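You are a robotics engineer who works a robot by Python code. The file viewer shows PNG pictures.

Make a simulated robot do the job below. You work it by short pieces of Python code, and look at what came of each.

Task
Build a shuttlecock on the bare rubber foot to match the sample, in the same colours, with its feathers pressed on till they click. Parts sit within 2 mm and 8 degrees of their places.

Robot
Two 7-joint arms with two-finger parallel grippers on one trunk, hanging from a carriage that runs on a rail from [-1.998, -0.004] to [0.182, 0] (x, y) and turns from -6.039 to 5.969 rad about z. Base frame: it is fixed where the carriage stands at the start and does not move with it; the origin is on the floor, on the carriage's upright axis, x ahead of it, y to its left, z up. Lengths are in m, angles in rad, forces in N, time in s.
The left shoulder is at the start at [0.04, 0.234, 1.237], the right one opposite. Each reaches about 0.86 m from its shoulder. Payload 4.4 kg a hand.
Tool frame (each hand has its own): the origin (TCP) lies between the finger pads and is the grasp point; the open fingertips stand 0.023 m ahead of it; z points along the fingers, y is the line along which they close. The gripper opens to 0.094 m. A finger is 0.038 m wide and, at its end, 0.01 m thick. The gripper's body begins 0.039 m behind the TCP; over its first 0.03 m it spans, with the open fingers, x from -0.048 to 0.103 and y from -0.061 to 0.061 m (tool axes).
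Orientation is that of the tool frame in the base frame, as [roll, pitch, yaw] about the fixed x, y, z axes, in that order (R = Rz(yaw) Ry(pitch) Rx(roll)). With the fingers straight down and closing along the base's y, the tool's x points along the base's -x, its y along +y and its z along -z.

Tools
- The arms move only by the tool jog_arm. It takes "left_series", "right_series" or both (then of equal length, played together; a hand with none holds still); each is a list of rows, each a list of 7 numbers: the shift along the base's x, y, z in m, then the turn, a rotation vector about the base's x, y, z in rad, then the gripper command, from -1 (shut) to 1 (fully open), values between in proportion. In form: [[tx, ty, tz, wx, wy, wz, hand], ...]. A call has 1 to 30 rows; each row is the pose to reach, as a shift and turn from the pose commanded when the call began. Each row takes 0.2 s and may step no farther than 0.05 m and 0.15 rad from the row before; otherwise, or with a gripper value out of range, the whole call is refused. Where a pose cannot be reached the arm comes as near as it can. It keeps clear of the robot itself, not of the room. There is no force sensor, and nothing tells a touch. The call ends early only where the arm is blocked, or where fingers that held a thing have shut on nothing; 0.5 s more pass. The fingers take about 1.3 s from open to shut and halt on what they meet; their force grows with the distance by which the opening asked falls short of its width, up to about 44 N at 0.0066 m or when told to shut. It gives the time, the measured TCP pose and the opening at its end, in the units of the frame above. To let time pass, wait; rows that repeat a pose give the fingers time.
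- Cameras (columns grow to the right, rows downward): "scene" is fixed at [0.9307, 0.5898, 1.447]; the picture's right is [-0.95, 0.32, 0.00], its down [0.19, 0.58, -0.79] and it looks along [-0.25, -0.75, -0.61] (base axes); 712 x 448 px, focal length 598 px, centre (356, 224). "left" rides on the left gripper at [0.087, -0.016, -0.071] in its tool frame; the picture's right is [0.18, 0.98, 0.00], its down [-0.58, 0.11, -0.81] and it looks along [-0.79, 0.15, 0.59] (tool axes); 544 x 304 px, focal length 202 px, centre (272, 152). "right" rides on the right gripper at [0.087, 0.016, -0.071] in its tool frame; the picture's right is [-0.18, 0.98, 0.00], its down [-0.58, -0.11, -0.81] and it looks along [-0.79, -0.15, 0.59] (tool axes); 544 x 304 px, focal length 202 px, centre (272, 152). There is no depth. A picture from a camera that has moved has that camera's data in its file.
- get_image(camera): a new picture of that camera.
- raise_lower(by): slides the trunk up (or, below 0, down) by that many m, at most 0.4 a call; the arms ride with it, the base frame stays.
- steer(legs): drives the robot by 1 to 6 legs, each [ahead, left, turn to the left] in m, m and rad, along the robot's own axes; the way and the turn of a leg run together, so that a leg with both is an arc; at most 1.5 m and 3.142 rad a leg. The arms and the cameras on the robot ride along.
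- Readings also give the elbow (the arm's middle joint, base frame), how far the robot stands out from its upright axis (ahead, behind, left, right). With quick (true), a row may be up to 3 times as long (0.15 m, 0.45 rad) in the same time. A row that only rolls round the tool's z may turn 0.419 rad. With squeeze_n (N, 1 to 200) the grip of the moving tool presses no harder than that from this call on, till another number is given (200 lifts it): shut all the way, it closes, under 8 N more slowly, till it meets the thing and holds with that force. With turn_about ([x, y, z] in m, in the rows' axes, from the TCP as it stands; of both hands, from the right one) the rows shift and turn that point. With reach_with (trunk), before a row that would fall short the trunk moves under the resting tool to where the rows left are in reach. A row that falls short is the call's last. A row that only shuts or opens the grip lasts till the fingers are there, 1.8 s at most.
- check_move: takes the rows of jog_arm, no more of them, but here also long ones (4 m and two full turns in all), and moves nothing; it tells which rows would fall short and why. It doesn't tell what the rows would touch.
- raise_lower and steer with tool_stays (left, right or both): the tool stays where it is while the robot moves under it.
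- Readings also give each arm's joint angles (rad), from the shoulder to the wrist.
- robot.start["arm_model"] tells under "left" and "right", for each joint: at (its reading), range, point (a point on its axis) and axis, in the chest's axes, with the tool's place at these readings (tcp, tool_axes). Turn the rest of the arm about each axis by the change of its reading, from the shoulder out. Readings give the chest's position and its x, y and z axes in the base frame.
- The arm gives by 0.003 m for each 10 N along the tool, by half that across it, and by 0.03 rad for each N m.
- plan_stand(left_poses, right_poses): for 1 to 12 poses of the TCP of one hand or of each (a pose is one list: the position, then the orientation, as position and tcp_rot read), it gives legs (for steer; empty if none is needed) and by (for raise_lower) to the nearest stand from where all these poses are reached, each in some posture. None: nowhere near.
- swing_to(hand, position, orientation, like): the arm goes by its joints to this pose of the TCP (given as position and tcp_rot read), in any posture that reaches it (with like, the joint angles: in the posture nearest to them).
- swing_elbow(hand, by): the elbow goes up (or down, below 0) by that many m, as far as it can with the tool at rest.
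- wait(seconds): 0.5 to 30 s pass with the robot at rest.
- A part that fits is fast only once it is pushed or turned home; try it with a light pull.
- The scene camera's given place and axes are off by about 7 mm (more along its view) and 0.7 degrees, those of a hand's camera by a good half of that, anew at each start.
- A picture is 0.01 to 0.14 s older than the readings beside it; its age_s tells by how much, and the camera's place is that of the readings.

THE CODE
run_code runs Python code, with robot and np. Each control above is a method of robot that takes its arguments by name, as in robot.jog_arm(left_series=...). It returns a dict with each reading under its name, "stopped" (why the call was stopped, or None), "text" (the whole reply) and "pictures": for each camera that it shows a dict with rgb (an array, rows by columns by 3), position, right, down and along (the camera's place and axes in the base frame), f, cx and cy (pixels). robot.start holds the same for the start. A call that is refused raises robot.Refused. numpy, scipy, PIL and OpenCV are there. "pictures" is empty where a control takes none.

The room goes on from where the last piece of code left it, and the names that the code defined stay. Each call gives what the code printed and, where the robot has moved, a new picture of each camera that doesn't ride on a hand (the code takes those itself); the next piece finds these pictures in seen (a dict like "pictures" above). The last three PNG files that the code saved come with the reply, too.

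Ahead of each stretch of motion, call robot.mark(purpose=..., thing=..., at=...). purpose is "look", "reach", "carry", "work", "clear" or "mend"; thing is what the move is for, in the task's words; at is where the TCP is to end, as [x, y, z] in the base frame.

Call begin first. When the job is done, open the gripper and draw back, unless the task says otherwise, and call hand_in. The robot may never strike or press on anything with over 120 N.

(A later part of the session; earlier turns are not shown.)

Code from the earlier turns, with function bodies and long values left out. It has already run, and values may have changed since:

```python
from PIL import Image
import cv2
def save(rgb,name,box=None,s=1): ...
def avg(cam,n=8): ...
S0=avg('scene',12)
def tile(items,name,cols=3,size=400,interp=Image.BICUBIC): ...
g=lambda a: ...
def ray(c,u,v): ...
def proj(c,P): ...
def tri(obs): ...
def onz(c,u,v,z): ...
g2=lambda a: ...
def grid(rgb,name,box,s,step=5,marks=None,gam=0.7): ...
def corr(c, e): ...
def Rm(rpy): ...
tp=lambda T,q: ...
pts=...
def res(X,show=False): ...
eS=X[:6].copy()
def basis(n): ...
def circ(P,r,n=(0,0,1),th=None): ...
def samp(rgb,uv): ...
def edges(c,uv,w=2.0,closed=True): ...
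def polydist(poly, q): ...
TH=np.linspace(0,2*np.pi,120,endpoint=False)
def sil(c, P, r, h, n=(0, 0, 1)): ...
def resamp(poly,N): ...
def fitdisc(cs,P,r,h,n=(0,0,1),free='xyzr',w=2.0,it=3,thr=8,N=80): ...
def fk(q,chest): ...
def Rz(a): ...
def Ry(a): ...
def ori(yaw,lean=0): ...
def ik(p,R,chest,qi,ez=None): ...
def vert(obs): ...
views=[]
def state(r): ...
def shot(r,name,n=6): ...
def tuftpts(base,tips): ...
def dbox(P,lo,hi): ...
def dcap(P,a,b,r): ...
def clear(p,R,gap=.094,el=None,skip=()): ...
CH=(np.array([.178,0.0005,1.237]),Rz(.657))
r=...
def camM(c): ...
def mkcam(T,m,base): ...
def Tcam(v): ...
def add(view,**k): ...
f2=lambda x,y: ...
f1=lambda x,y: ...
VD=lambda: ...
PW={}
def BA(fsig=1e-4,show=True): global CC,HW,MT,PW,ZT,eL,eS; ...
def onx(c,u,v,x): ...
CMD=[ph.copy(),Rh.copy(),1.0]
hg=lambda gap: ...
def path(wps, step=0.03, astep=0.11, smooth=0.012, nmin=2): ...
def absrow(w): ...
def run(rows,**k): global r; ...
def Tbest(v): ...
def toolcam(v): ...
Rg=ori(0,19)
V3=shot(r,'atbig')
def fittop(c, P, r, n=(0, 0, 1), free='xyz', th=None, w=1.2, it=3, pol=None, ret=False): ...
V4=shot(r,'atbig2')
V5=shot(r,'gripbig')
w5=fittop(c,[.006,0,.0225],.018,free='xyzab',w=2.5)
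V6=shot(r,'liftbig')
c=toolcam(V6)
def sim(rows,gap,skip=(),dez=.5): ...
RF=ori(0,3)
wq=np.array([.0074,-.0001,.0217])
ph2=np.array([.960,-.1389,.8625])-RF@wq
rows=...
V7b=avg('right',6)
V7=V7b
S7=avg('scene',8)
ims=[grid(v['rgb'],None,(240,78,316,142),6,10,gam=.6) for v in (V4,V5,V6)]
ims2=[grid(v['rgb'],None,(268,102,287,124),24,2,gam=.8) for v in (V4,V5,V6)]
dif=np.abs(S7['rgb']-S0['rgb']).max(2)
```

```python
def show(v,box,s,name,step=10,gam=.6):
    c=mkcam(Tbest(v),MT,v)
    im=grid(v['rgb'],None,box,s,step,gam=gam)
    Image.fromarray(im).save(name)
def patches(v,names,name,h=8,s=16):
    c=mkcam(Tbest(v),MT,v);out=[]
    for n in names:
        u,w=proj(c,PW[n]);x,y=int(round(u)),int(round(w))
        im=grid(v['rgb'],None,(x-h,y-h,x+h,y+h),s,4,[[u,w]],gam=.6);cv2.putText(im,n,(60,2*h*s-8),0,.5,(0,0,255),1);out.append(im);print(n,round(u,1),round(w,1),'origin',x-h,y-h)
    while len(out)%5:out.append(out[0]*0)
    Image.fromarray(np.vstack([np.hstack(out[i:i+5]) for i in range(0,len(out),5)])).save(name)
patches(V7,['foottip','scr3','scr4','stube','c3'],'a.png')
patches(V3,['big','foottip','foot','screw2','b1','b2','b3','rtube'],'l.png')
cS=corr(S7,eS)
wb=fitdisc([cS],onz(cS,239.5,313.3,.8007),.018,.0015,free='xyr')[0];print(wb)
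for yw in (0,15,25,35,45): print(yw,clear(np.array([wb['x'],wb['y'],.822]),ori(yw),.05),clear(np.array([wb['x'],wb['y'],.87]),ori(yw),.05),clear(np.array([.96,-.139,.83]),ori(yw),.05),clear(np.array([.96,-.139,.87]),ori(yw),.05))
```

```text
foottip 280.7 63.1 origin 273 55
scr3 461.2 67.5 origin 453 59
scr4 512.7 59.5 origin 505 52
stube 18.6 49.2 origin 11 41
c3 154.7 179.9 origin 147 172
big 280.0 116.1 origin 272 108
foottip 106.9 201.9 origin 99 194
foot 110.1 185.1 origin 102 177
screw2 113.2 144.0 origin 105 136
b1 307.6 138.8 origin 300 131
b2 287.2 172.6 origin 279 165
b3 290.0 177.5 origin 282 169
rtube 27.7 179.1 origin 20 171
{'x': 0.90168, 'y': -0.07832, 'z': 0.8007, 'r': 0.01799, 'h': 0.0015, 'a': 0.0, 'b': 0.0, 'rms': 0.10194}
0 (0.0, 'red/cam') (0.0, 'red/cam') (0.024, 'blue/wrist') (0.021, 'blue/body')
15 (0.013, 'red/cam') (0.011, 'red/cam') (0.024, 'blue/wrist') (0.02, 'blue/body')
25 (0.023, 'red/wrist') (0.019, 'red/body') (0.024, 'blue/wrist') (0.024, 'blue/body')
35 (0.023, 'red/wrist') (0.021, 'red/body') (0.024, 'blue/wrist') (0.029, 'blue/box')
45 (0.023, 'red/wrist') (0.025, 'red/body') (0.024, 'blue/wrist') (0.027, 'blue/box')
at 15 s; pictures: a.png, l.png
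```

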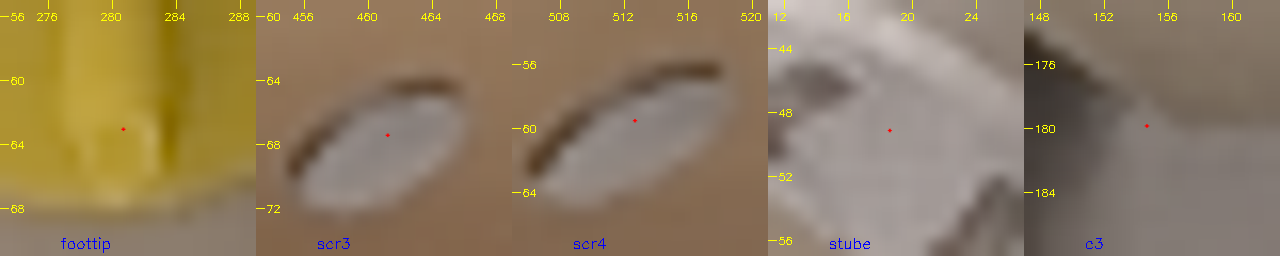

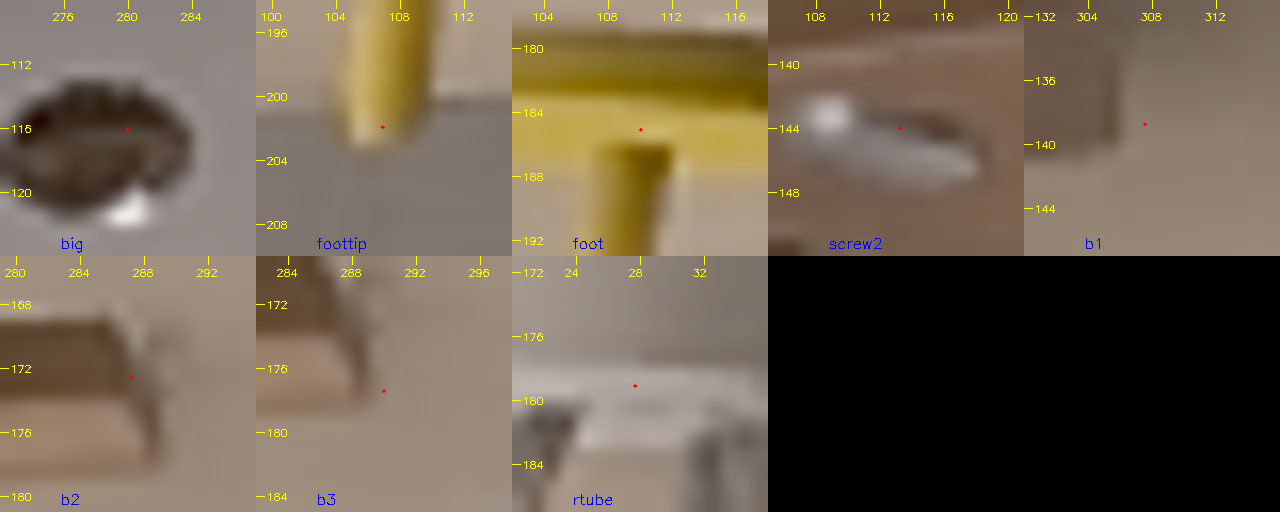

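```python
add('hovfoot',foottip=(280.4,64.5),scr3=(461,68.5),scr4=(512.7,60.7),stube=(19,49.7),foot=(279.7,45.2))
add('atbig',big=(278,117.5),foottip=(106.5,202.8),foot=(109.6,186),screw2=(112.4,145.3),b1=(306.1,140.4),b2=(286.7,173.8),b3=(289.2,178.5),rtube=(27.8,180.3))
pts['foot'].pop('hovfoot')
allviews=list(views)
views[:]=[v for v in views if any(v['name'] in o for o in pts.values())]
BA()
cS=corr(S7,eS)
wb=fitdisc([cS],onz(cS,239.5,313.3,.8007),.018,.0015,free='xyr')[0];print(wb)
RW=ori(30);pw=np.array([wb['x'],wb['y'],.832])
rows=path([([.915,-.105,.895],ori(24),hg(.04)),([pw[0],pw[1]-.003,.868],RW,hg(.046)),(pw,RW,hg(.046))],step=.022,astep=.13)
sim(rows,.046)
```

```text
cost 40.35376072971406 mount [-0.0018 -0.0044  0.0058  0.0002 -0.0011 -0.0042 -0.    ] sd [0.0002 0.0002 0.0004 0.0016 0.0013 0.0011 0.0001] zt.. [ 0.7971  0.0183  0.0229 -0.0277] 0.0007567437153137374
[[-0.0003 -0.0001 -0.0001  0.0001 -0.0006  0.0006]
 [ 0.0006 -0.0006 -0.0003 -0.0018  0.0003 -0.0013]
 [-0.0002  0.0012 -0.0002  0.0007 -0.0012  0.0008]
 [-0.0001  0.0022  0.     -0.0006  0.0017 -0.0006]
 [ 0.0008  0.0005  0.0003 -0.0004 -0.0003  0.0008]]
big [0.813  0.1363 0.806 ] {'S': (-0.1, -0.1), 'L': (0.2, -0.1), 'start': (0.0, -0.1), 'hovbig': (-0.1, -0.2), 'stand': (-0.1, 0.1), 'atbig': (0.1, 0.1)}
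small [ 0.816  -0.202   0.7991] {'S': (-0.2, 0.2), 'L': (-0.0, -0.2), 'start': (-0.1, -0.2)}
foottip [ 0.9603 -0.1394  0.8306] {'S': (0.1, 0.2), 'start': (-0.1, 0.1), 'hovbig': (-0.1, -0.0), 'stand': (-0.3, 0.5), 'hovfoot': (0.1, -0.1), 'atbig': (0.0, -0.1)}
foot [ 0.96   -0.1389  0.8064] {'S': (0.1, -0.1), 'start': (-0.1, 0.1), 'hovbig': (0.0, 0.1), 'atbig': (0.1, -0.1)}
stube [ 0.909  -0.2919  0.85  ] {'S': (-0.1, 0.1), 'L': (0.1, -0.1), 'start': (0.3, -0.4), 'hovbig': (-0.1, 0.0), 'hovfoot': (-0.0, 0.1)}
c1 [0.74   0.1861 0.7968] {'S': (0.1, 0.0), 'L': (-0.3, 0.2), 'start': (0.2, 0.0), 'stand': (-0.1, -0.0)}
c2 [ 0.7407 -0.4121  0.7971] {'S': (0.1, 0.2), 'start': (-0.1, 0.2)}
c3 [ 1.1801 -0.4182  0.7969] {'S': (0.1, -0.2), 'L': (0.1, 0.2)}
orange [0.8389 0.0803 0.8187] {'S': (-0.1, -0.0), 'L': (-0.2, -0.1), 'start': (0.2, 0.7), 'hovbig': (0.1, -0.1), 'stand': (-0.0, -0.1)}
rtube [ 0.7978 -0.0144  0.8331] {'S': (-0.2, -0.4), 'L': (0.2, -0.0), 'hovbig': (0.3, -0.1), 'atbig': (-0.1, 0.0)}
screw [0.8549 0.1035 0.8059] {'S': (-0.0, 0.0), 'L': (0.3, -0.1), 'hovbig': (-0.1, 0.1), 'stand': (0.0, -0.1)}
b1 [0.8624 0.1522 0.8044] {'S': (0.1, -0.0), 'L': (-0.2, 0.1), 'start': (-0.1, -0.0), 'hovbig': (0.0, 0.2), 'stand': (0.1, -0.0), 'atbig': (0.1, -0.2)}
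b2 [0.9874 0.1225 0.8063] {'S': (0.1, 0.1), 'L': (-0.4, 0.8), 'hovbig': (-0.0, -0.0), 'stand': (0.1, 0.4), 'atbig': (-0.1, -0.2)}
screw2 [0.823  0.0116 0.8056] {'hovbig': (-0.2, 0.0), 'stand': (0.2, -0.1), 'S': (-0.1, 0.1), 'atbig': (0.0, 0.0)}
b3 [1.0278 0.1224 0.8066] {'hovbig': (0.1, 0.2), 'stand': (-0.1, -0.2), 'atbig': (0.1, -0.1)}
c4 [1.1786 0.1869 0.7971] {'hovbig': (-0.0, 0.0), 'stand': (0.0, -0.0)}
scr3 [1.0092 0.0176 0.8076] {'hovbig': (0.1, 0.2), 'stand': (-0.2, -0.2), 'S': (0.0, 0.1), 'hovfoot': (-0.0, -0.0)}
scr4 [1.0088 0.0572 0.8077] {'hovbig': (0.0, 0.1), 'stand': (0.1, 0.0), 'S': (-0.0, -0.0), 'hovfoot': (-0.0, -0.0)}
b4 [ 0.8631 -0.0376  0.8042] {'hovbig': (0.1, -0.1), 'S': (0.0, -0.2)}
{'x': 0.90183, 'y': -0.07904, 'z': 0.8007, 'r': 0.018, 'h': 0.0015, 'a': 0.0, 'b': 0.0, 'rms': 0.10296}
[ 0.9513 -0.1362  0.9066] 0.0 [ 0.6944 -0.3094  1.1881] [ 1.33  1.14 -1.72  1.19  1.59 -1.16  0.65] (0.021, 'blue/body')
[ 0.9396 -0.1261  0.9029] 0.0 [ 0.6937 -0.3105  1.1863] [ 1.32  1.14 -1.71  1.23  1.58 -1.16  0.58] (0.024, 'blue/body')
[ 0.9278 -0.116   0.899 ] 0.0 [ 0.6933 -0.3107  1.1844] [ 1.31  1.14 -1.7   1.27  1.56 -1.17  0.51] (0.026, 'blue/box')
[ 0.917  -0.1055  0.8932] 0.0 [ 0.6936 -0.3089  1.1815] [ 1.29  1.13 -1.7   1.31  1.55 -1.17  0.45] (0.028, 'blue/box')
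[ 0.9089 -0.0942  0.8819] 0.0 [ 0.695  -0.3034  1.1758] [ 1.27  1.11 -1.69  1.32  1.54 -1.16  0.41] (0.031, 'blue/box')
[ 0.9035 -0.0846  0.8668] 0.0 [ 0.6966 -0.2959  1.1683] [ 1.24  1.09 -1.69  1.31  1.52 -1.13  0.39] (0.024, 'red/body')
[ 0.9019 -0.0806  0.8486] 0.0 [ 0.6976 -0.2882  1.1591] [ 1.21  1.06 -1.69  1.28  1.52 -1.1   0.38] (0.021, 'red/body')
[ 0.9018 -0.0795  0.8369] 0.0 [ 0.698  -0.2833  1.1533] [ 1.19  1.04 -1.69  1.26  1.52 -1.08  0.37] (0.023, 'red/body')
[ 0.9018 -0.079   0.832 ] 0.0 [ 0.6982 -0.2811  1.1508] [ 1.18  1.04 -1.7   1.24  1.52 -1.07  0.37] (0.024, 'red/body')
at 15 s; pictures: none, as the robot has not moved
```

```python
robot.mark(purpose='mend',thing='large steel washer',at=[pw[0],pw[1],0.822])
rows[:,6]=hg(.045)
run(rows,squeeze_n=200)
V8=shot(r,'hovbig2');print(Tcam(V8)[0],fk(V8['q'],CH)[0])
c=toolcam(V8)
w8=fittop(c,[0,0,.0313],.018,free='xyz',w=3.5,it=4);print(w8)
w8=fittop(c,[w8['x'],w8['y'],w8['z']],.018,free='xyzab');print(w8)
P8=np.array([w8['x'],w8['y'],w8['z']])
grid(V8['rgb'],'r.png',(220,70,340,160),10,10,[proj(c,circ(P8,.018,[w8['a'],w8['b'],1],TH[::4]))],gam=.55);
save(g(V8['rgb']),'l.png',None,2.4)
```

```text
stopped None t 16.9 cmd [ 0.9018 -0.079   0.832 ] read [ 0.9013 -0.079   0.8315] drot [ 0.0005  0.0003 -0.001 ] gap 0.0451 elbow [0.7026, -0.2783, 1.1573] chest [0.1787, 0.0001, 1.2374] q [1.223, 1.033, -1.77, 1.248, 1.553, -1.042, 0.372]
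[ 0.9017 -0.0784  0.8305] [ 0.9005 -0.0791  0.8304]
{'x': 0.00279, 'y': 0.00022, 'z': 0.02995, 'r': 0.018, 'a': 0.0, 'b': 0.0, 'mad': 0.22031, 'n': 120.0}
{'x': 0.00166, 'y': 4e-05, 'z': 0.03128, 'r': 0.018, 'a': -0.03334, 'b': -0.00552, 'mad': 0.08462, 'n': 120.0}
at 17 s; pictures: scene, r.png, l.png
```

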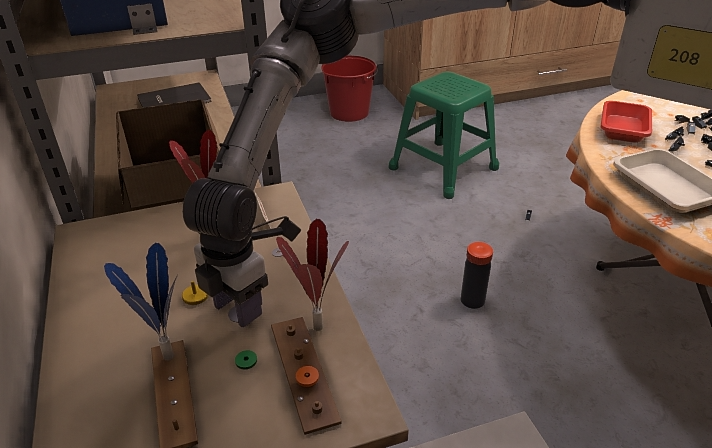

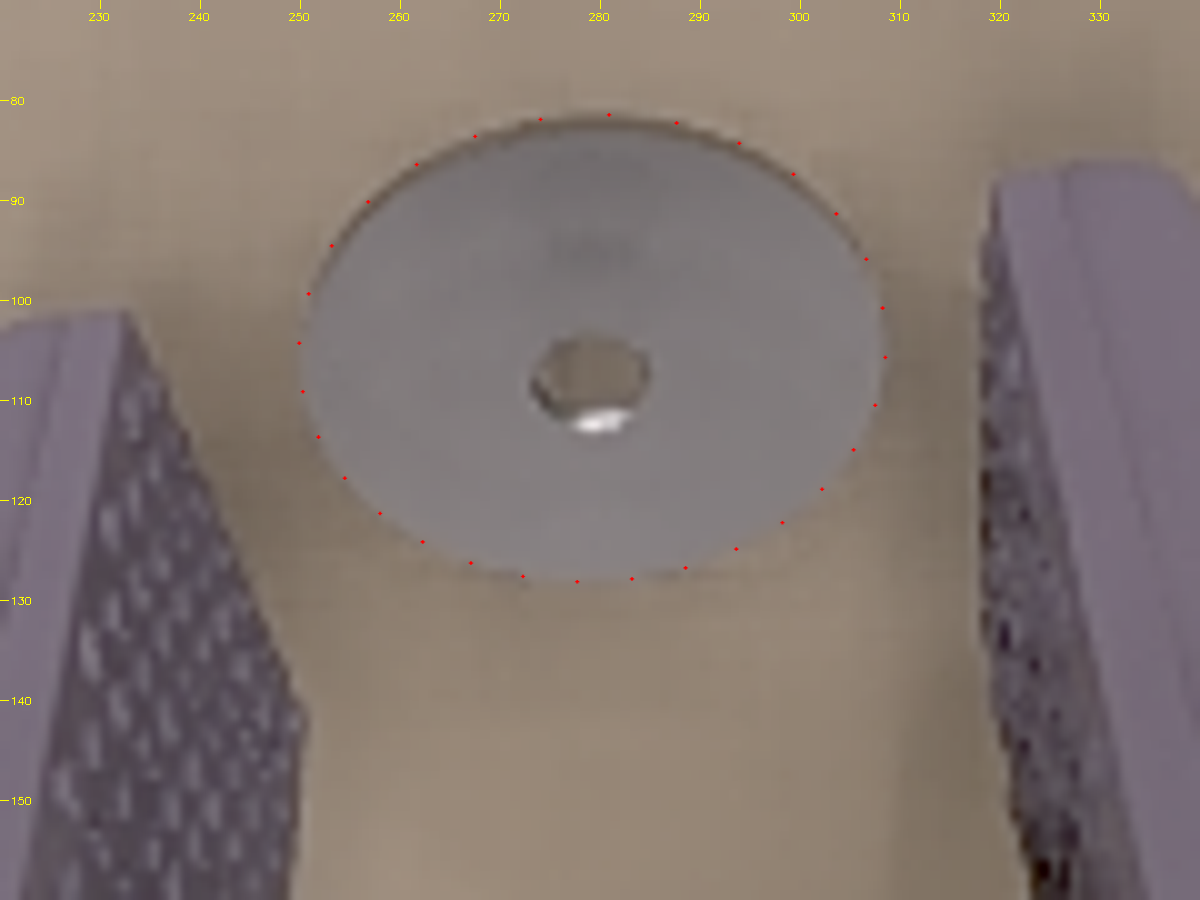

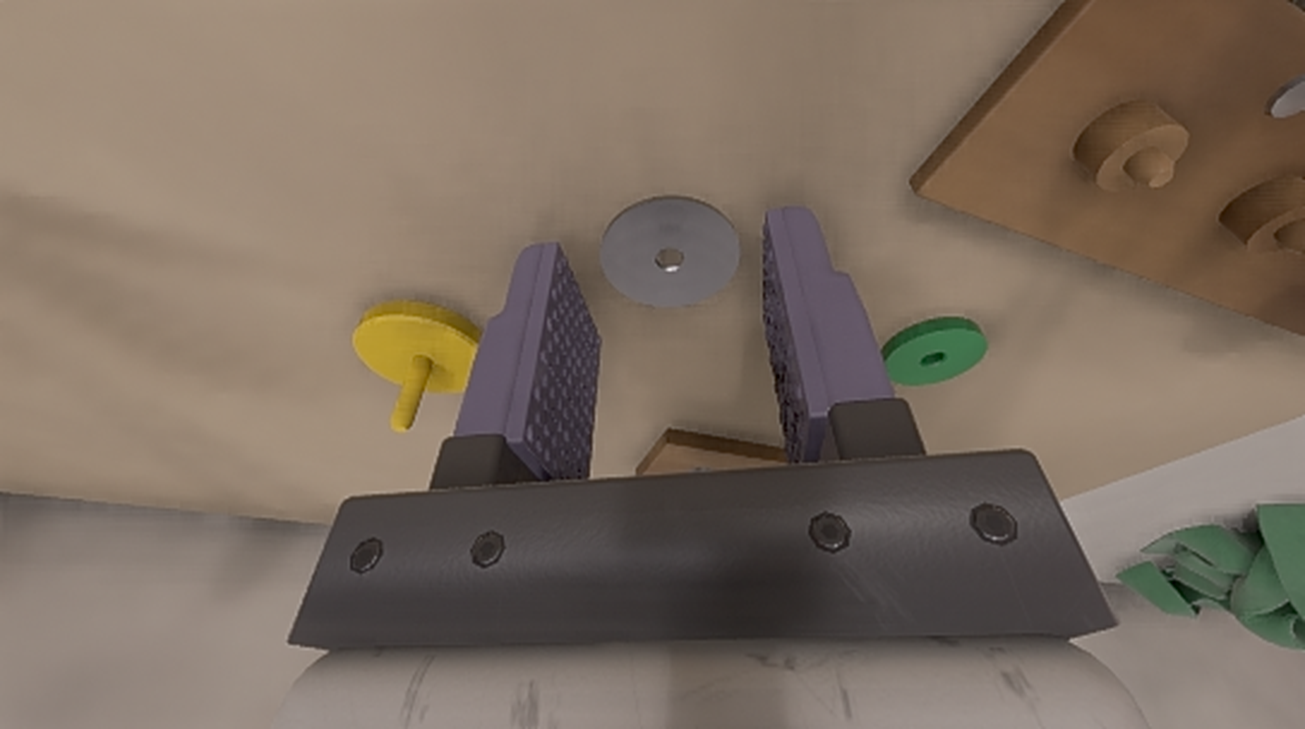

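```python
w8,_=fitdisc([c],[.0016,0,.0305],.018,-.0015,free='xyz');print(w8,fitdisc([c],[.0016,0,.0305],.018,-.0015,free='xyzh')[0])
d=RW@np.array([w8['x']-.001,w8['y'],w8['z']+.0015-.0229+.0008]);print(d)
robot.mark(purpose='mend',thing='large steel washer',at=(CMD[0]+d).tolist())
run(path([(CMD[0]+d,RW,CMD[2])],step=.01))
V9=shot(r,'atbig3');print(Tcam(V9)[0],fk(V9['q'],CH)[0])
c=toolcam(V9)
print(fitdisc([c],[.001,0,.0218],.018,-.0015,free='xyz')[0],fitdisc([c],[.001,0,.0218],.018,-.0015,free='xyzh')[0])
grid(V9['rgb'],'r.png',(220,70,340,160),10,10,gam=.55);
```

```text
{'x': 0.00088, 'y': -9e-05, 'z': 0.03153, 'r': 0.018, 'h': -0.0015, 'a': 0.0, 'b': 0.0, 'rms': 0.06427} {'x': 0.00084, 'y': -0.0001, 'z': 0.03158, 'r': 0.018, 'h': -0.00152, 'a': 0.0, 'b': 0.0, 'rms': 0.05951}
[ 0.0001 -0.     -0.0109]
stopped None t 17.7 cmd [ 0.902  -0.0791  0.8211] read [ 0.9023 -0.0787  0.8234] drot [ 0.0005  0.0003 -0.001 ] gap 0.045 elbow [0.7019, -0.2727, 1.1533] chest [0.1785, -0.0001, 1.2378] q [1.206, 1.019, -1.766, 1.223, 1.555, -1.028, 0.363]
[ 0.9026 -0.0784  0.8231] [ 0.902  -0.0786  0.8223]
{'x': 0.00145, 'y': 0.00012, 'z': 0.02312, 'r': 0.018, 'h': -0.0015, 'a': 0.0, 'b': 0.0, 'rms': 0.09702} {'x': 0.0013, 'y': 0.0001, 'z': 0.02322, 'r': 0.018, 'h': -0.00163, 'a': 0.0, 'b': 0.0, 'rms': 0.083}
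at 18 s; pictures: scene, r.png
```

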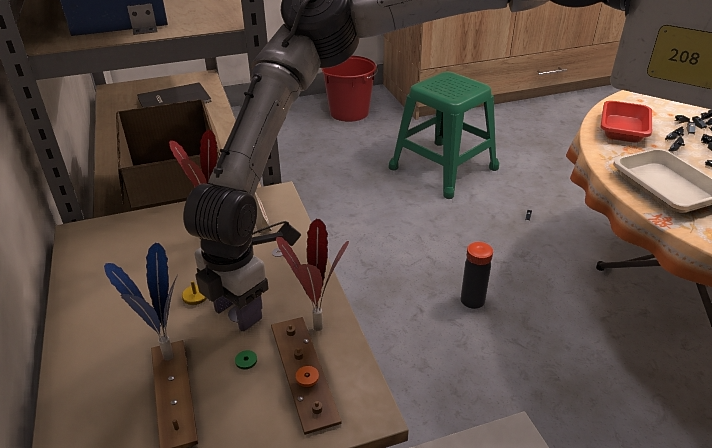

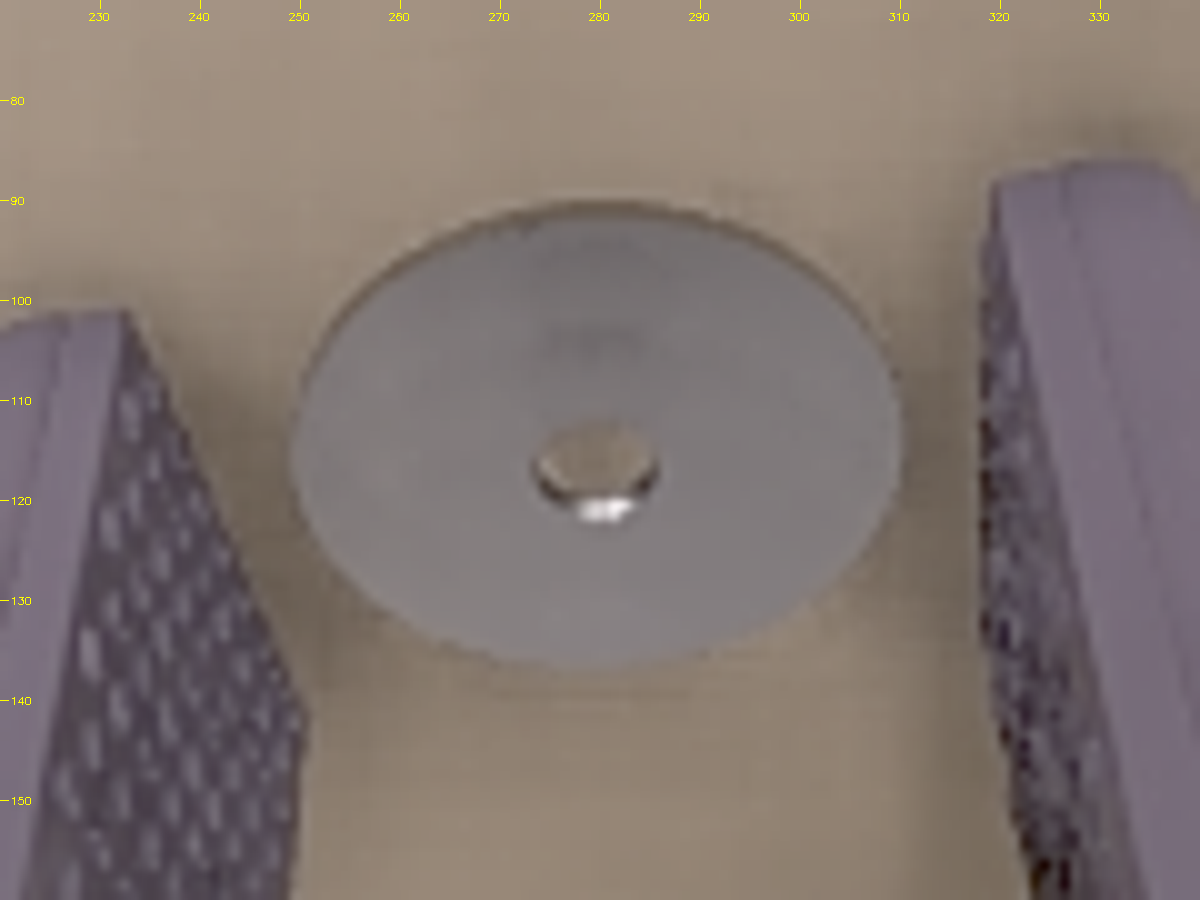

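```python
robot.mark(purpose='mend',thing='large steel washer',at=CMD[0].tolist())
run([[0,0,.001,0,0,0,-1],[0,0,.001,0,0,0,-1]],squeeze_n=8)
if r['right_finger_gap']>.0362:
    import time;time.sleep(1.5)
V10=shot(r,'gripbig2');print(Tcam(V10)[0],fk(V10['q'],CH)[0])
c=toolcam(V10)
print(fitdisc([c],[.001,0,.023],.018,-.0015,free='xyz')[0])
grid(V10['rgb'],'r.png',(220,70,340,160),10,10,gam=.55);
```

```text
stopped None t 18.8 cmd [ 0.902  -0.0791  0.8221] read [ 0.9027 -0.0784  0.8234] drot [-0.0005  0.002  -0.001 ] gap 0.0346 elbow [0.7019, -0.2727, 1.1533] chest [0.1787, 0.0001, 1.2377] q [1.206, 1.018, -1.766, 1.222, 1.557, -1.031, 0.361]
[ 0.903  -0.0781  0.823 ] [ 0.9016 -0.0785  0.8222]
{'x': 0.00149, 'y': -0.00015, 'z': 0.02274, 'r': 0.018, 'h': -0.0015, 'a': 0.0, 'b': 0.0, 'rms': 0.15049}
at 19 s; pictures: scene, r.png
```

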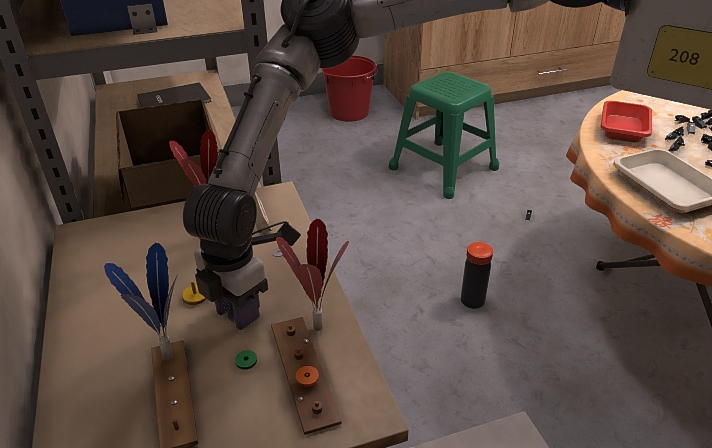

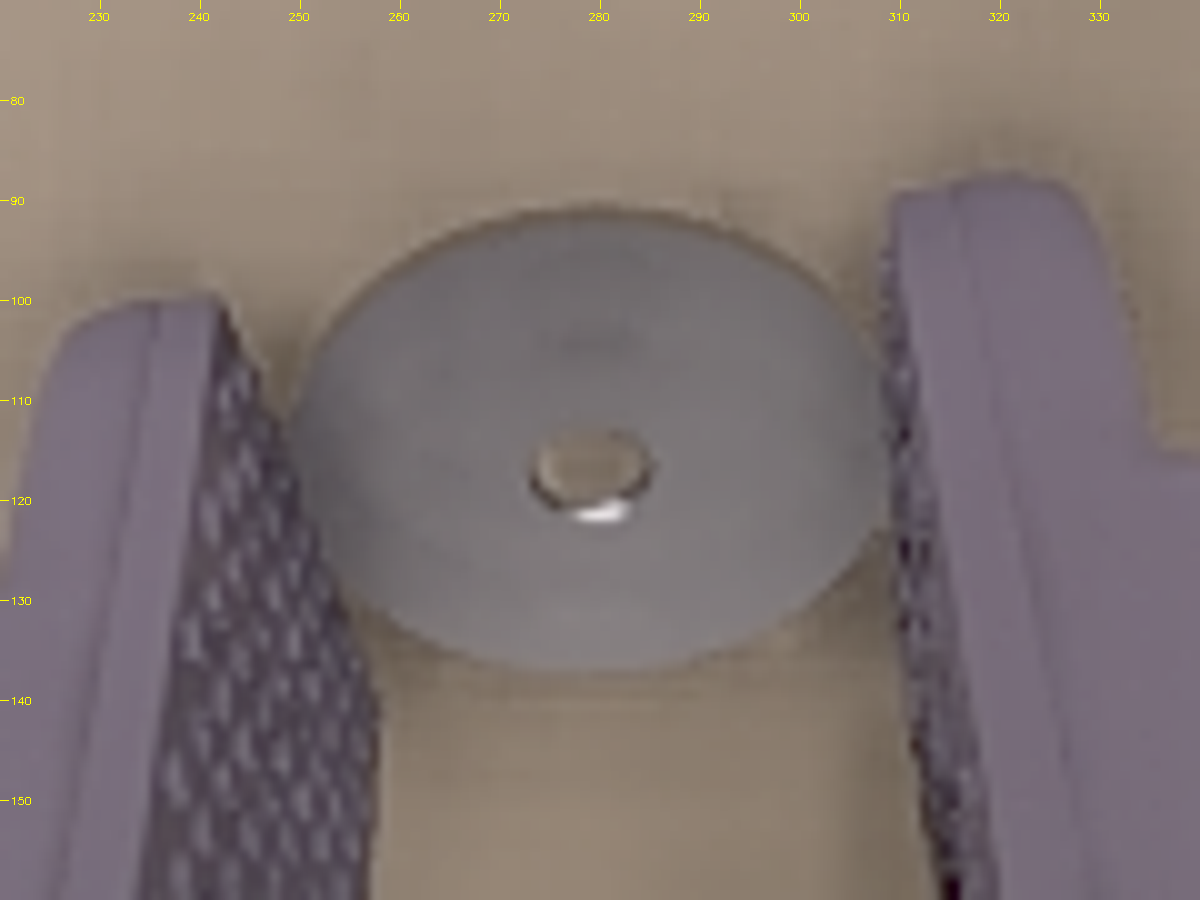

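```python
wq=np.array([.002,-.0001,.0222])
PT=np.array([.9602,-.1392,.8306])
pt=PT+[0,0,.0115]-RW@wq;print(pt)
rows=path([(CMD[0]+[0,0,.034],RW,-1),(CMD[0]*[.6,.6,0]+pt*[.4,.4,1]+[0,0,.004],RW,-1),(pt+[0,0,.004],RW,-1),(pt,RW,-1)],step=.018,smooth=.006)
robot.mark(purpose='carry',thing='large steel washer',at=[pt[0],pt[1],0.831])
run(rows)
V11=shot(r,'hovfoot2');S11=avg('scene',6);print(Tcam(V11)[0],fk(V11['q'],CH)[0])
save(g(V11['rgb']),'l.png',None,2.4)
grid(V11['rgb'],'r.png',(220,35,340,145),9,10,gam=.55);
```

```text
[ 0.9619 -0.1381  0.8643]
stopped None t 20.9 cmd [ 0.9619 -0.1381  0.8643] read [ 0.9628 -0.1376  0.8644] drot [ 0.0012  0.003  -0.001 ] gap 0.0346 elbow [0.7026, -0.2795, 1.1603] chest [0.1785, 0.0001, 1.2377] q [1.225, 1.04, -1.677, 0.995, 1.648, -1.138, 0.08]
[ 0.9621 -0.137   0.8653] [ 0.9619 -0.1374  0.8638]
at 21 s; pictures: scene, l.png, r.png
```

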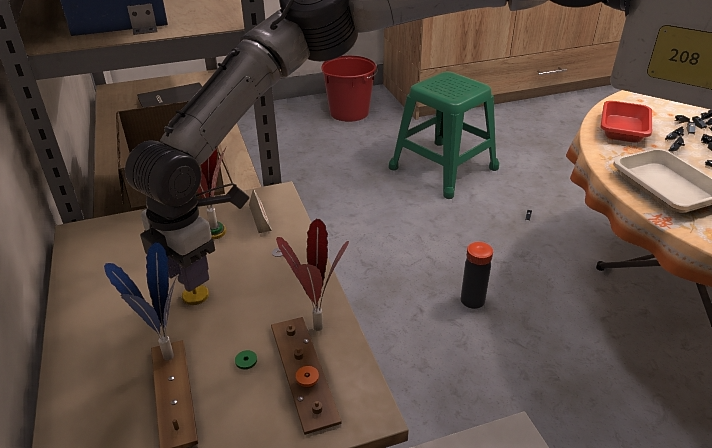

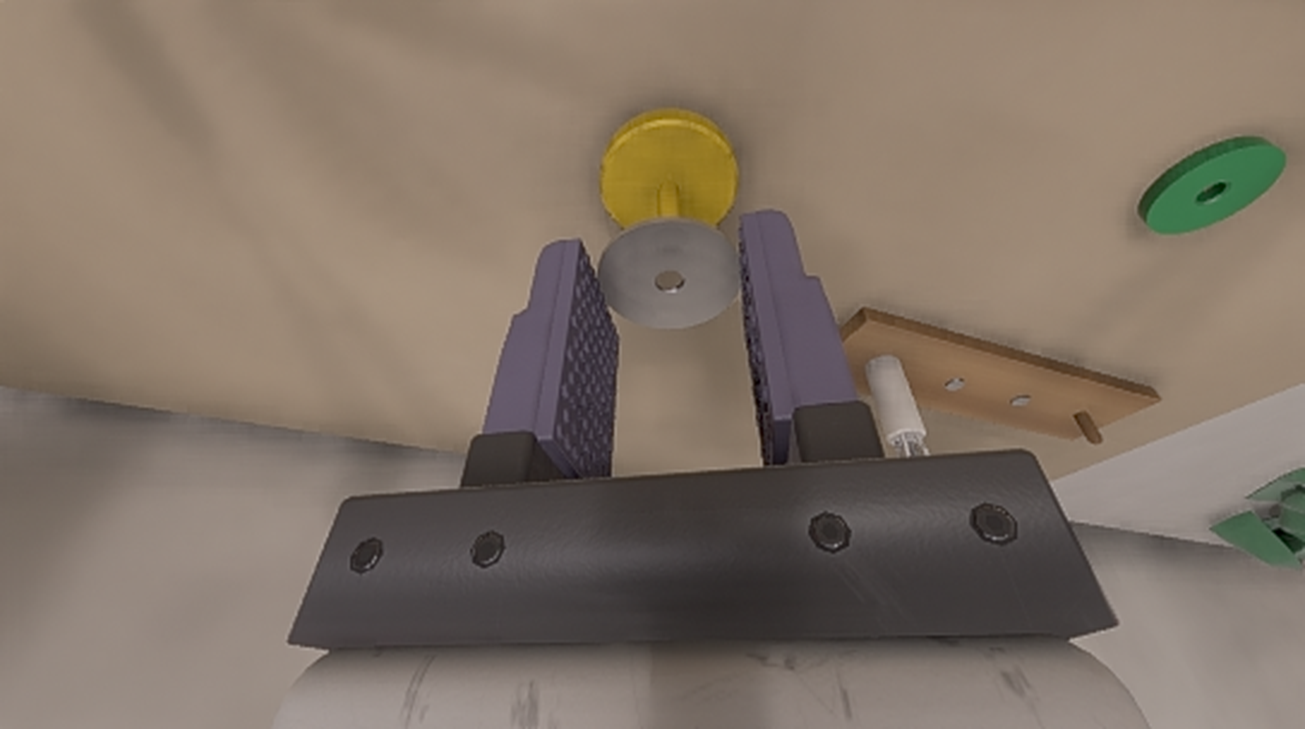

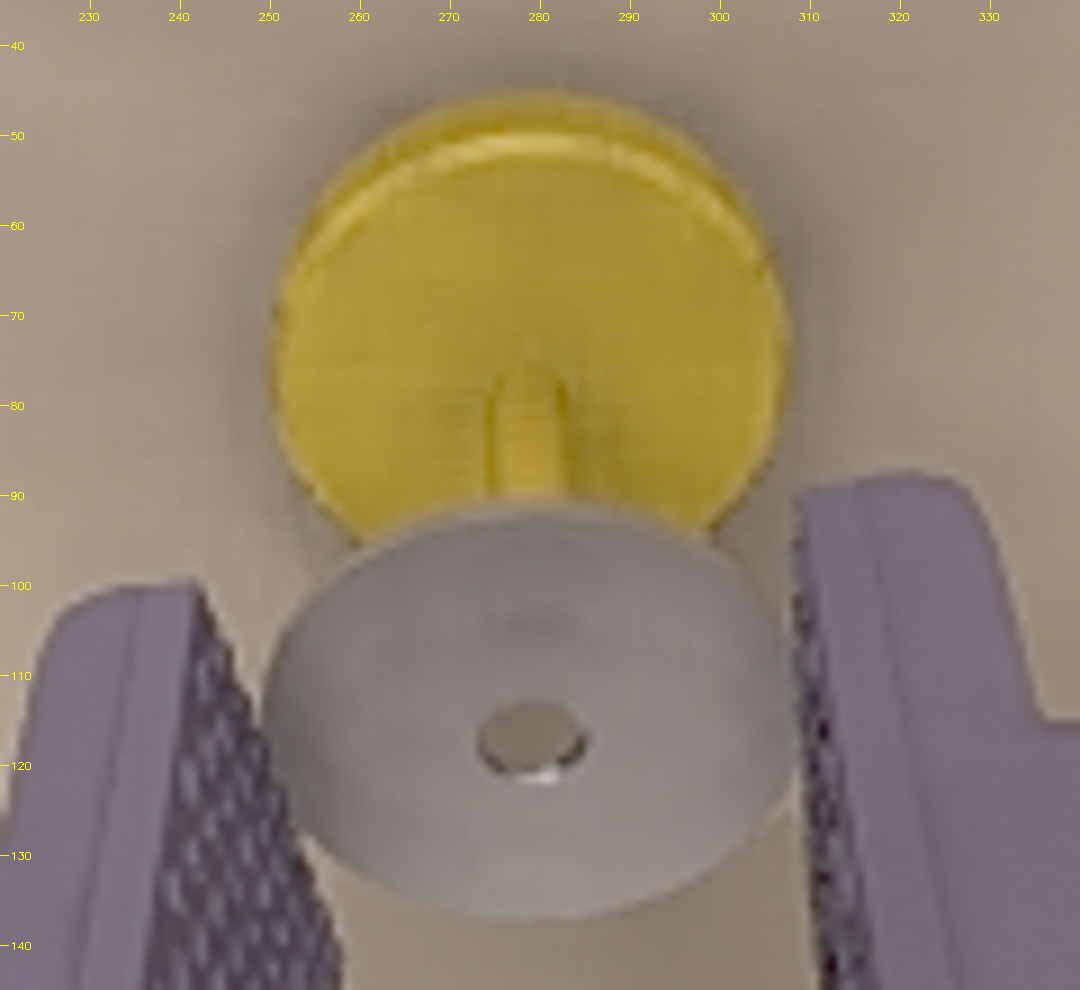

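```python
AV={v['name']:v for v in allviews+views}
def wcam(n):
    if n=='S': return corr(S7,eS)
    if n in CC: return CC[n]
    return mkcam(Tbest(AV[n]),MT,AV[n])
def pseudo(view,name,P,r,h,free='xyz',w=3):
    c=wcam(view);v,E=fitdisc([c],P,r,h,free='xy',w=w,it=3,thr=6,N=120)
    v,E=fitdisc([c],[v['x'],v['y'],v['z']],r,h,free=free,w=1.5,it=3,thr=6,N=120)
    Q=np.array([v['x'],v['y'],v['z']]);uv=proj(c,Q-[0,0,v['h']/2]);print(view,name,v,uv)
    pts.setdefault(name,{})[view]=tuple(uv)
    sl=sil(c,Q,v['r'],v['h']);m=(sl.max(0)+sl.min(0))/2;hh=int((sl.max(0)-sl.min(0)).max()/2+4)
    im=grid(c['rgb'],None,(int(m[0])-hh,int(m[1])-hh,int(m[0])+hh,int(m[1])+hh),320/(2*hh),0,[resamp(sl,24)],gam=.6)
    return cv2.resize(im,(320,320))
def sheet(out,name,k=4):
    out=list(out)
    while len(out)%k:out.append(out[0]*0)
    Image.fromarray(np.vstack([np.hstack(out[i:i+k]) for i in range(0,len(out),k)])).save(name)
out=[]
for vn in ('S','stand','hovbig','atbig','hovfoot','hovbig2','hovfoot2'): out.append(pseudo(vn,'footm',[.96,-.139,.806],.0195,.006,'xyrh'))
out.append(pseudo('atbig3','footm',[.96,-.139,.806],.0195,.006,'xyrh'))
for vn in ('S','hovbig2','atbig3','hovfoot2'): out.append(pseudo(vn,'greenm',[.909,.012,.8035],.015,.004,'xyrh'))
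for vn in ('S','hovbig2','atbig3'): out.append(pseudo(vn,'big2m',[.9015,-.079,.8008],.018,.0015,'xyr'))
sheet(out,'a.png')
patches(V11,['scr3','scr4','b2'],'l.png');patches(V9,['b4','screw2'],'r.png')
```

```text
S footm {'x': 0.9606, 'y': -0.14042, 'z': 0.806, 'r': 0.01871, 'h': 0.00791, 'a': 0.0, 'b': 0.0, 'rms': 0.17119} [195.4589 294.7483]
stand footm {'x': 0.95989, 'y': -0.13922, 'z': 0.806, 'r': 0.01944, 'h': 0.00586, 'a': 0.0, 'b': 0.0, 'rms': 0.15564} [101.0269  50.8118]
hovbig footm {'x': 0.96181, 'y': -0.14101, 'z': 0.806, 'r': 0.01917, 'h': 0.00737, 'a': 0.0, 'b': 0.0, 'rms': 0.1126} [132.0942 146.6481]
atbig footm {'x': 0.96298, 'y': -0.14208, 'z': 0.806, 'r': 0.01979, 'h': 0.00762, 'a': 0.0, 'b': 0.0, 'rms': 0.10619} [110.2205 183.5382]
hovfoot footm {'x': 0.95999, 'y': -0.13941, 'z': 0.806, 'r': 0.01986, 'h': 0.0, 'a': 0.0, 'b': 0.0, 'rms': 0.13059} [279.6005  46.1847]
hovbig2 footm {'x': 0.95855, 'y': -0.13856, 'z': 0.806, 'r': 0.01965, 'h': 0.00602, 'a': 0.0, 'b': 0.0, 'rms': 0.19623} [177.6931 146.5133]
hovfoot2 footm {'x': 0.9589, 'y': -0.13855, 'z': 0.806, 'r': 0.01968, 'h': -0.0, 'a': 0.0, 'b': 0.0, 'rms': 0.20535} [278.7844  78.1382]
atbig3 footm {'x': 0.96027, 'y': -0.13874, 'z': 0.806, 'r': 0.01944, 'h': 0.00672, 'a': 0.0, 'b': 0.0, 'rms': 0.21915} [174.3603 155.0556]
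S greenm {'x': 0.90927, 'y': 0.01327, 'z': 0.8035, 'r': 0.01502, 'h': 0.00426, 'a': 0.0, 'b': 0.0, 'rms': 0.05512} [246.1063 359.7141]
hovbig2 greenm {'x': 0.90812, 'y': 0.01346, 'z': 0.8035, 'r': 0.01459, 'h': 0.00531, 'a': 0.0, 'b': 0.0, 'rms': 0.1025} [388.5231 147.2971]
atbig3 greenm {'x': 0.90903, 'y': 0.01431, 'z': 0.8035, 'r': 0.01472, 'h': 0.00522, 'a': 0.0, 'b': 0.0, 'rms': 0.09711} [392.7709 155.7747]
hovfoot2 greenm {'x': 0.90852, 'y': 0.01458, 'z': 0.8035, 'r': 0.01494, 'h': 0.00497, 'a': 0.0, 'b': 0.0, 'rms': 0.05276} [503.1599  78.7424]
S big2m {'x': 0.90184, 'y': -0.07893, 'z': 0.8008, 'r': 0.01799, 'h': 0.0015, 'a': 0.0, 'b': 0.0, 'rms': 0.09966} [240.1075 313.5916]
hovbig2 big2m {'x': 0.89972, 'y': -0.0796, 'z': 0.8008, 'r': 0.01777, 'h': 0.0015, 'a': 0.0, 'b': 0.0, 'rms': 0.09651} [279.1137 107.3859]
atbig3 big2m {'x': 0.90054, 'y': -0.07938, 'z': 0.8008, 'r': 0.01788, 'h': 0.0015, 'a': 0.0, 'b': 0.0, 'rms': 0.09768} [279.5488 116.1327]
scr3 397.1 160.8 origin 389 153
scr4 424.6 167.3 origin 417 159
b2 483.5 167.0 origin 475 159
b4 385.9 90.5 origin 378 83
screw2 559.5 48.6 origin 552 41
at 21 s; pictures: a.png, l.png, r.png
```

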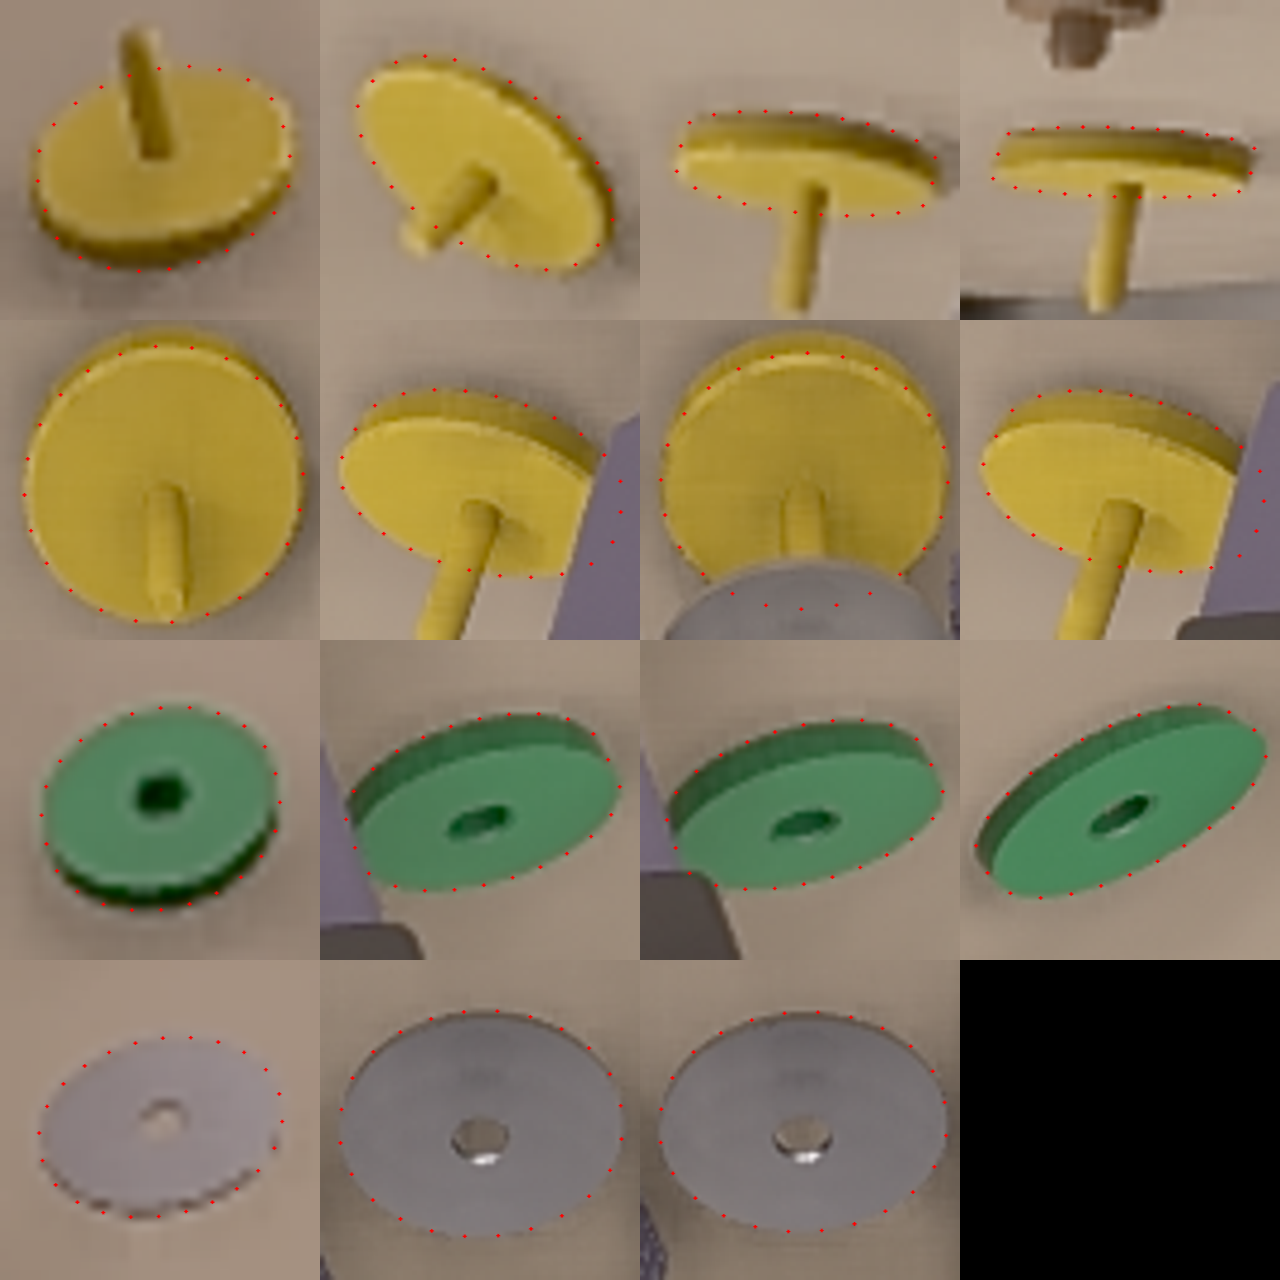

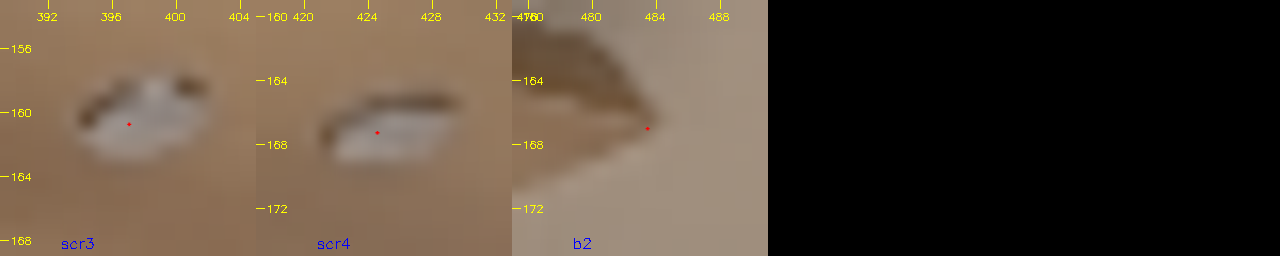

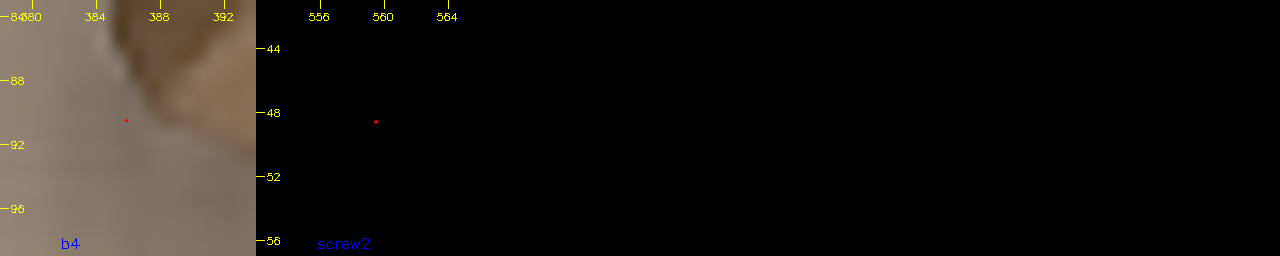

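```python
def chan(c,wv):
    o=dict(c);o['rgb']=np.dstack([c['rgb']@np.array(wv,float)]*3)+60;return o
def pseudo(view,name,P,r,h,free='xyz',w=3,wv=None):
    c0=wcam(view);c=chan(c0,wv) if wv is not None else c0
    v,E=fitdisc([c],P,r,h,free='xy',w=w,it=3,thr=6,N=120)
    v,E=fitdisc([c],[v['x'],v['y'],v['z']],r,h,free=free,w=1.5,it=3,thr=6,N=120)
    Q=np.array([v['x'],v['y'],v['z']]);uv=proj(c,Q-[0,0,v['h']/2]);print(view,name,v,uv)
    pts.setdefault(name,{})[view]=tuple(uv)
    sl=sil(c,Q,v['r'],v['h']);m=(sl.max(0)+sl.min(0))/2;hh=int((sl.max(0)-sl.min(0)).max()/2+4)
    im=grid(c0['rgb'],None,(int(m[0])-hh,int(m[1])-hh,int(m[0])+hh,int(m[1])+hh),320/(2*hh),0,[resamp(sl,24)],gam=.6)
    return cv2.resize(im,(320,320))
YW=[.2,.6,-1]
out=[pseudo(vn,'footm',[.96,-.139,.8063],.0195,.0062,'xyr',wv=YW) for vn in ('S','stand','hovbig','atbig','hovfoot','hovbig2','atbig3','hovfoot2')]
sheet(out,'a.png')
add('hovfoot2',scr3=(398,160.7),scr4=(425.3,167.2),b2=(483.8,166.6))
add('atbig3',b4=(387.6,90.3))
add('hovbig2',foottip=(166.6,179.3))
views[:]=[v for v in AV.values() if any(v['name'] in o for o in pts.values())]
BA(show=False)
for n in ('footm','foottip','greenm','big2m'): print(n,PW[n],{k:tuple(np.round(proj(CC[k],PW[n])-uv,1).tolist()) for k,uv in pts[n].items()})
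tool=lambda vn,P:CC[vn]['T'][1].T@(np.array(P)-CC[vn]['T'][0])
print('washer in tool',tool('atbig3',PW['big2m']),CC['atbig3']['T'][0])
print('foot in tool',tool('hovfoot2',PW['footm']),tool('hovfoot2',PW['footm']+[0,0,.038]),CC['hovfoot2']['T'][0])
```

```text
S footm {'x': 0.96087, 'y': -0.13911, 'z': 0.8063, 'r': 0.01929, 'h': 0.0062, 'a': 0.0, 'b': 0.0, 'rms': 0.10266} [195.2496 294.8021]
stand footm {'x': 0.95995, 'y': -0.13886, 'z': 0.8063, 'r': 0.01903, 'h': 0.0062, 'a': 0.0, 'b': 0.0, 'rms': 0.19808} [101.2428  50.9751]
hovbig footm {'x': 0.9601, 'y': -0.13852, 'z': 0.8063, 'r': 0.0195, 'h': 0.0062, 'a': 0.0, 'b': 0.0, 'rms': 0.11385} [132.465  146.6852]
atbig footm {'x': 0.9575, 'y': -0.13612, 'z': 0.8063, 'r': 0.01949, 'h': 0.0062, 'a': 0.0, 'b': 0.0, 'rms': 0.25032} [110.1236 183.3903]
hovfoot footm {'x': 0.9602, 'y': -0.13904, 'z': 0.8063, 'r': 0.0196, 'h': 0.0062, 'a': 0.0, 'b': 0.0, 'rms': 0.19712} [279.9969  44.5068]
hovbig2 footm {'x': 0.95795, 'y': -0.13843, 'z': 0.8063, 'r': 0.01927, 'h': 0.0062, 'a': 0.0, 'b': 0.0, 'rms': 0.15746} [177.7818 146.3089]
atbig3 footm {'x': 0.95922, 'y': -0.1384, 'z': 0.8063, 'r': 0.01952, 'h': 0.0062, 'a': 0.0, 'b': 0.0, 'rms': 0.19722} [174.5893 154.9892]
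hovfoot2 footm {'x': 0.9593, 'y': -0.1384, 'z': 0.8063, 'r': 0.01964, 'h': 0.0062, 'a': 0.0, 'b': 0.0, 'rms': 0.14492} [278.7103  76.3212]
cost 48.76556105036707 mount [-0.0018 -0.0045  0.0057  0.0005 -0.0006 -0.0042 -0.    ] sd [0.0002 0.0002 0.0004 0.0013 0.0012 0.0011 0.0001] zt.. [ 0.7972  0.0183  0.0229 -0.0277] 0.0007023925520282237
footm [ 0.9599 -0.1387  0.8028] {'S': (0.3, 0.1), 'stand': (-0.0, -0.0), 'hovbig': (-0.1, -0.2), 'atbig': (0.1, 0.1), 'hovfoot': (-0.1, -0.1), 'hovbig2': (0.2, 0.2), 'hovfoot2': (-0.2, 0.1), 'atbig3': (-0.0, -0.0)}
foottip [ 0.9597 -0.1388  0.8308] {'S': (0.0, 0.2), 'start': (0.0, 0.1), 'hovbig': (-0.1, 0.1), 'stand': (-0.2, 0.5), 'hovfoot': (0.3, -0.1), 'atbig': (0.0, -0.0), 'hovbig2': (-0.3, -0.1)}
greenm [0.9085 0.0136 0.8014] {'S': (0.2, -0.0), 'hovbig2': (0.0, 0.1), 'atbig3': (0.0, 0.0), 'hovfoot2': (-0.1, -0.1)}
big2m [ 0.9011 -0.0792  0.7993] {'S': (0.1, 0.0), 'hovbig2': (-0.0, 0.1), 'atbig3': (-0.0, -0.0)}
washer in tool [0.0014 0.0001 0.0239] [ 0.9024 -0.0787  0.8232]
foot in tool [0.0029 0.0003 0.0621] [0.0029 0.0004 0.0241] [ 0.9627 -0.1376  0.8649]
at 21 s; pictures: a.png
```

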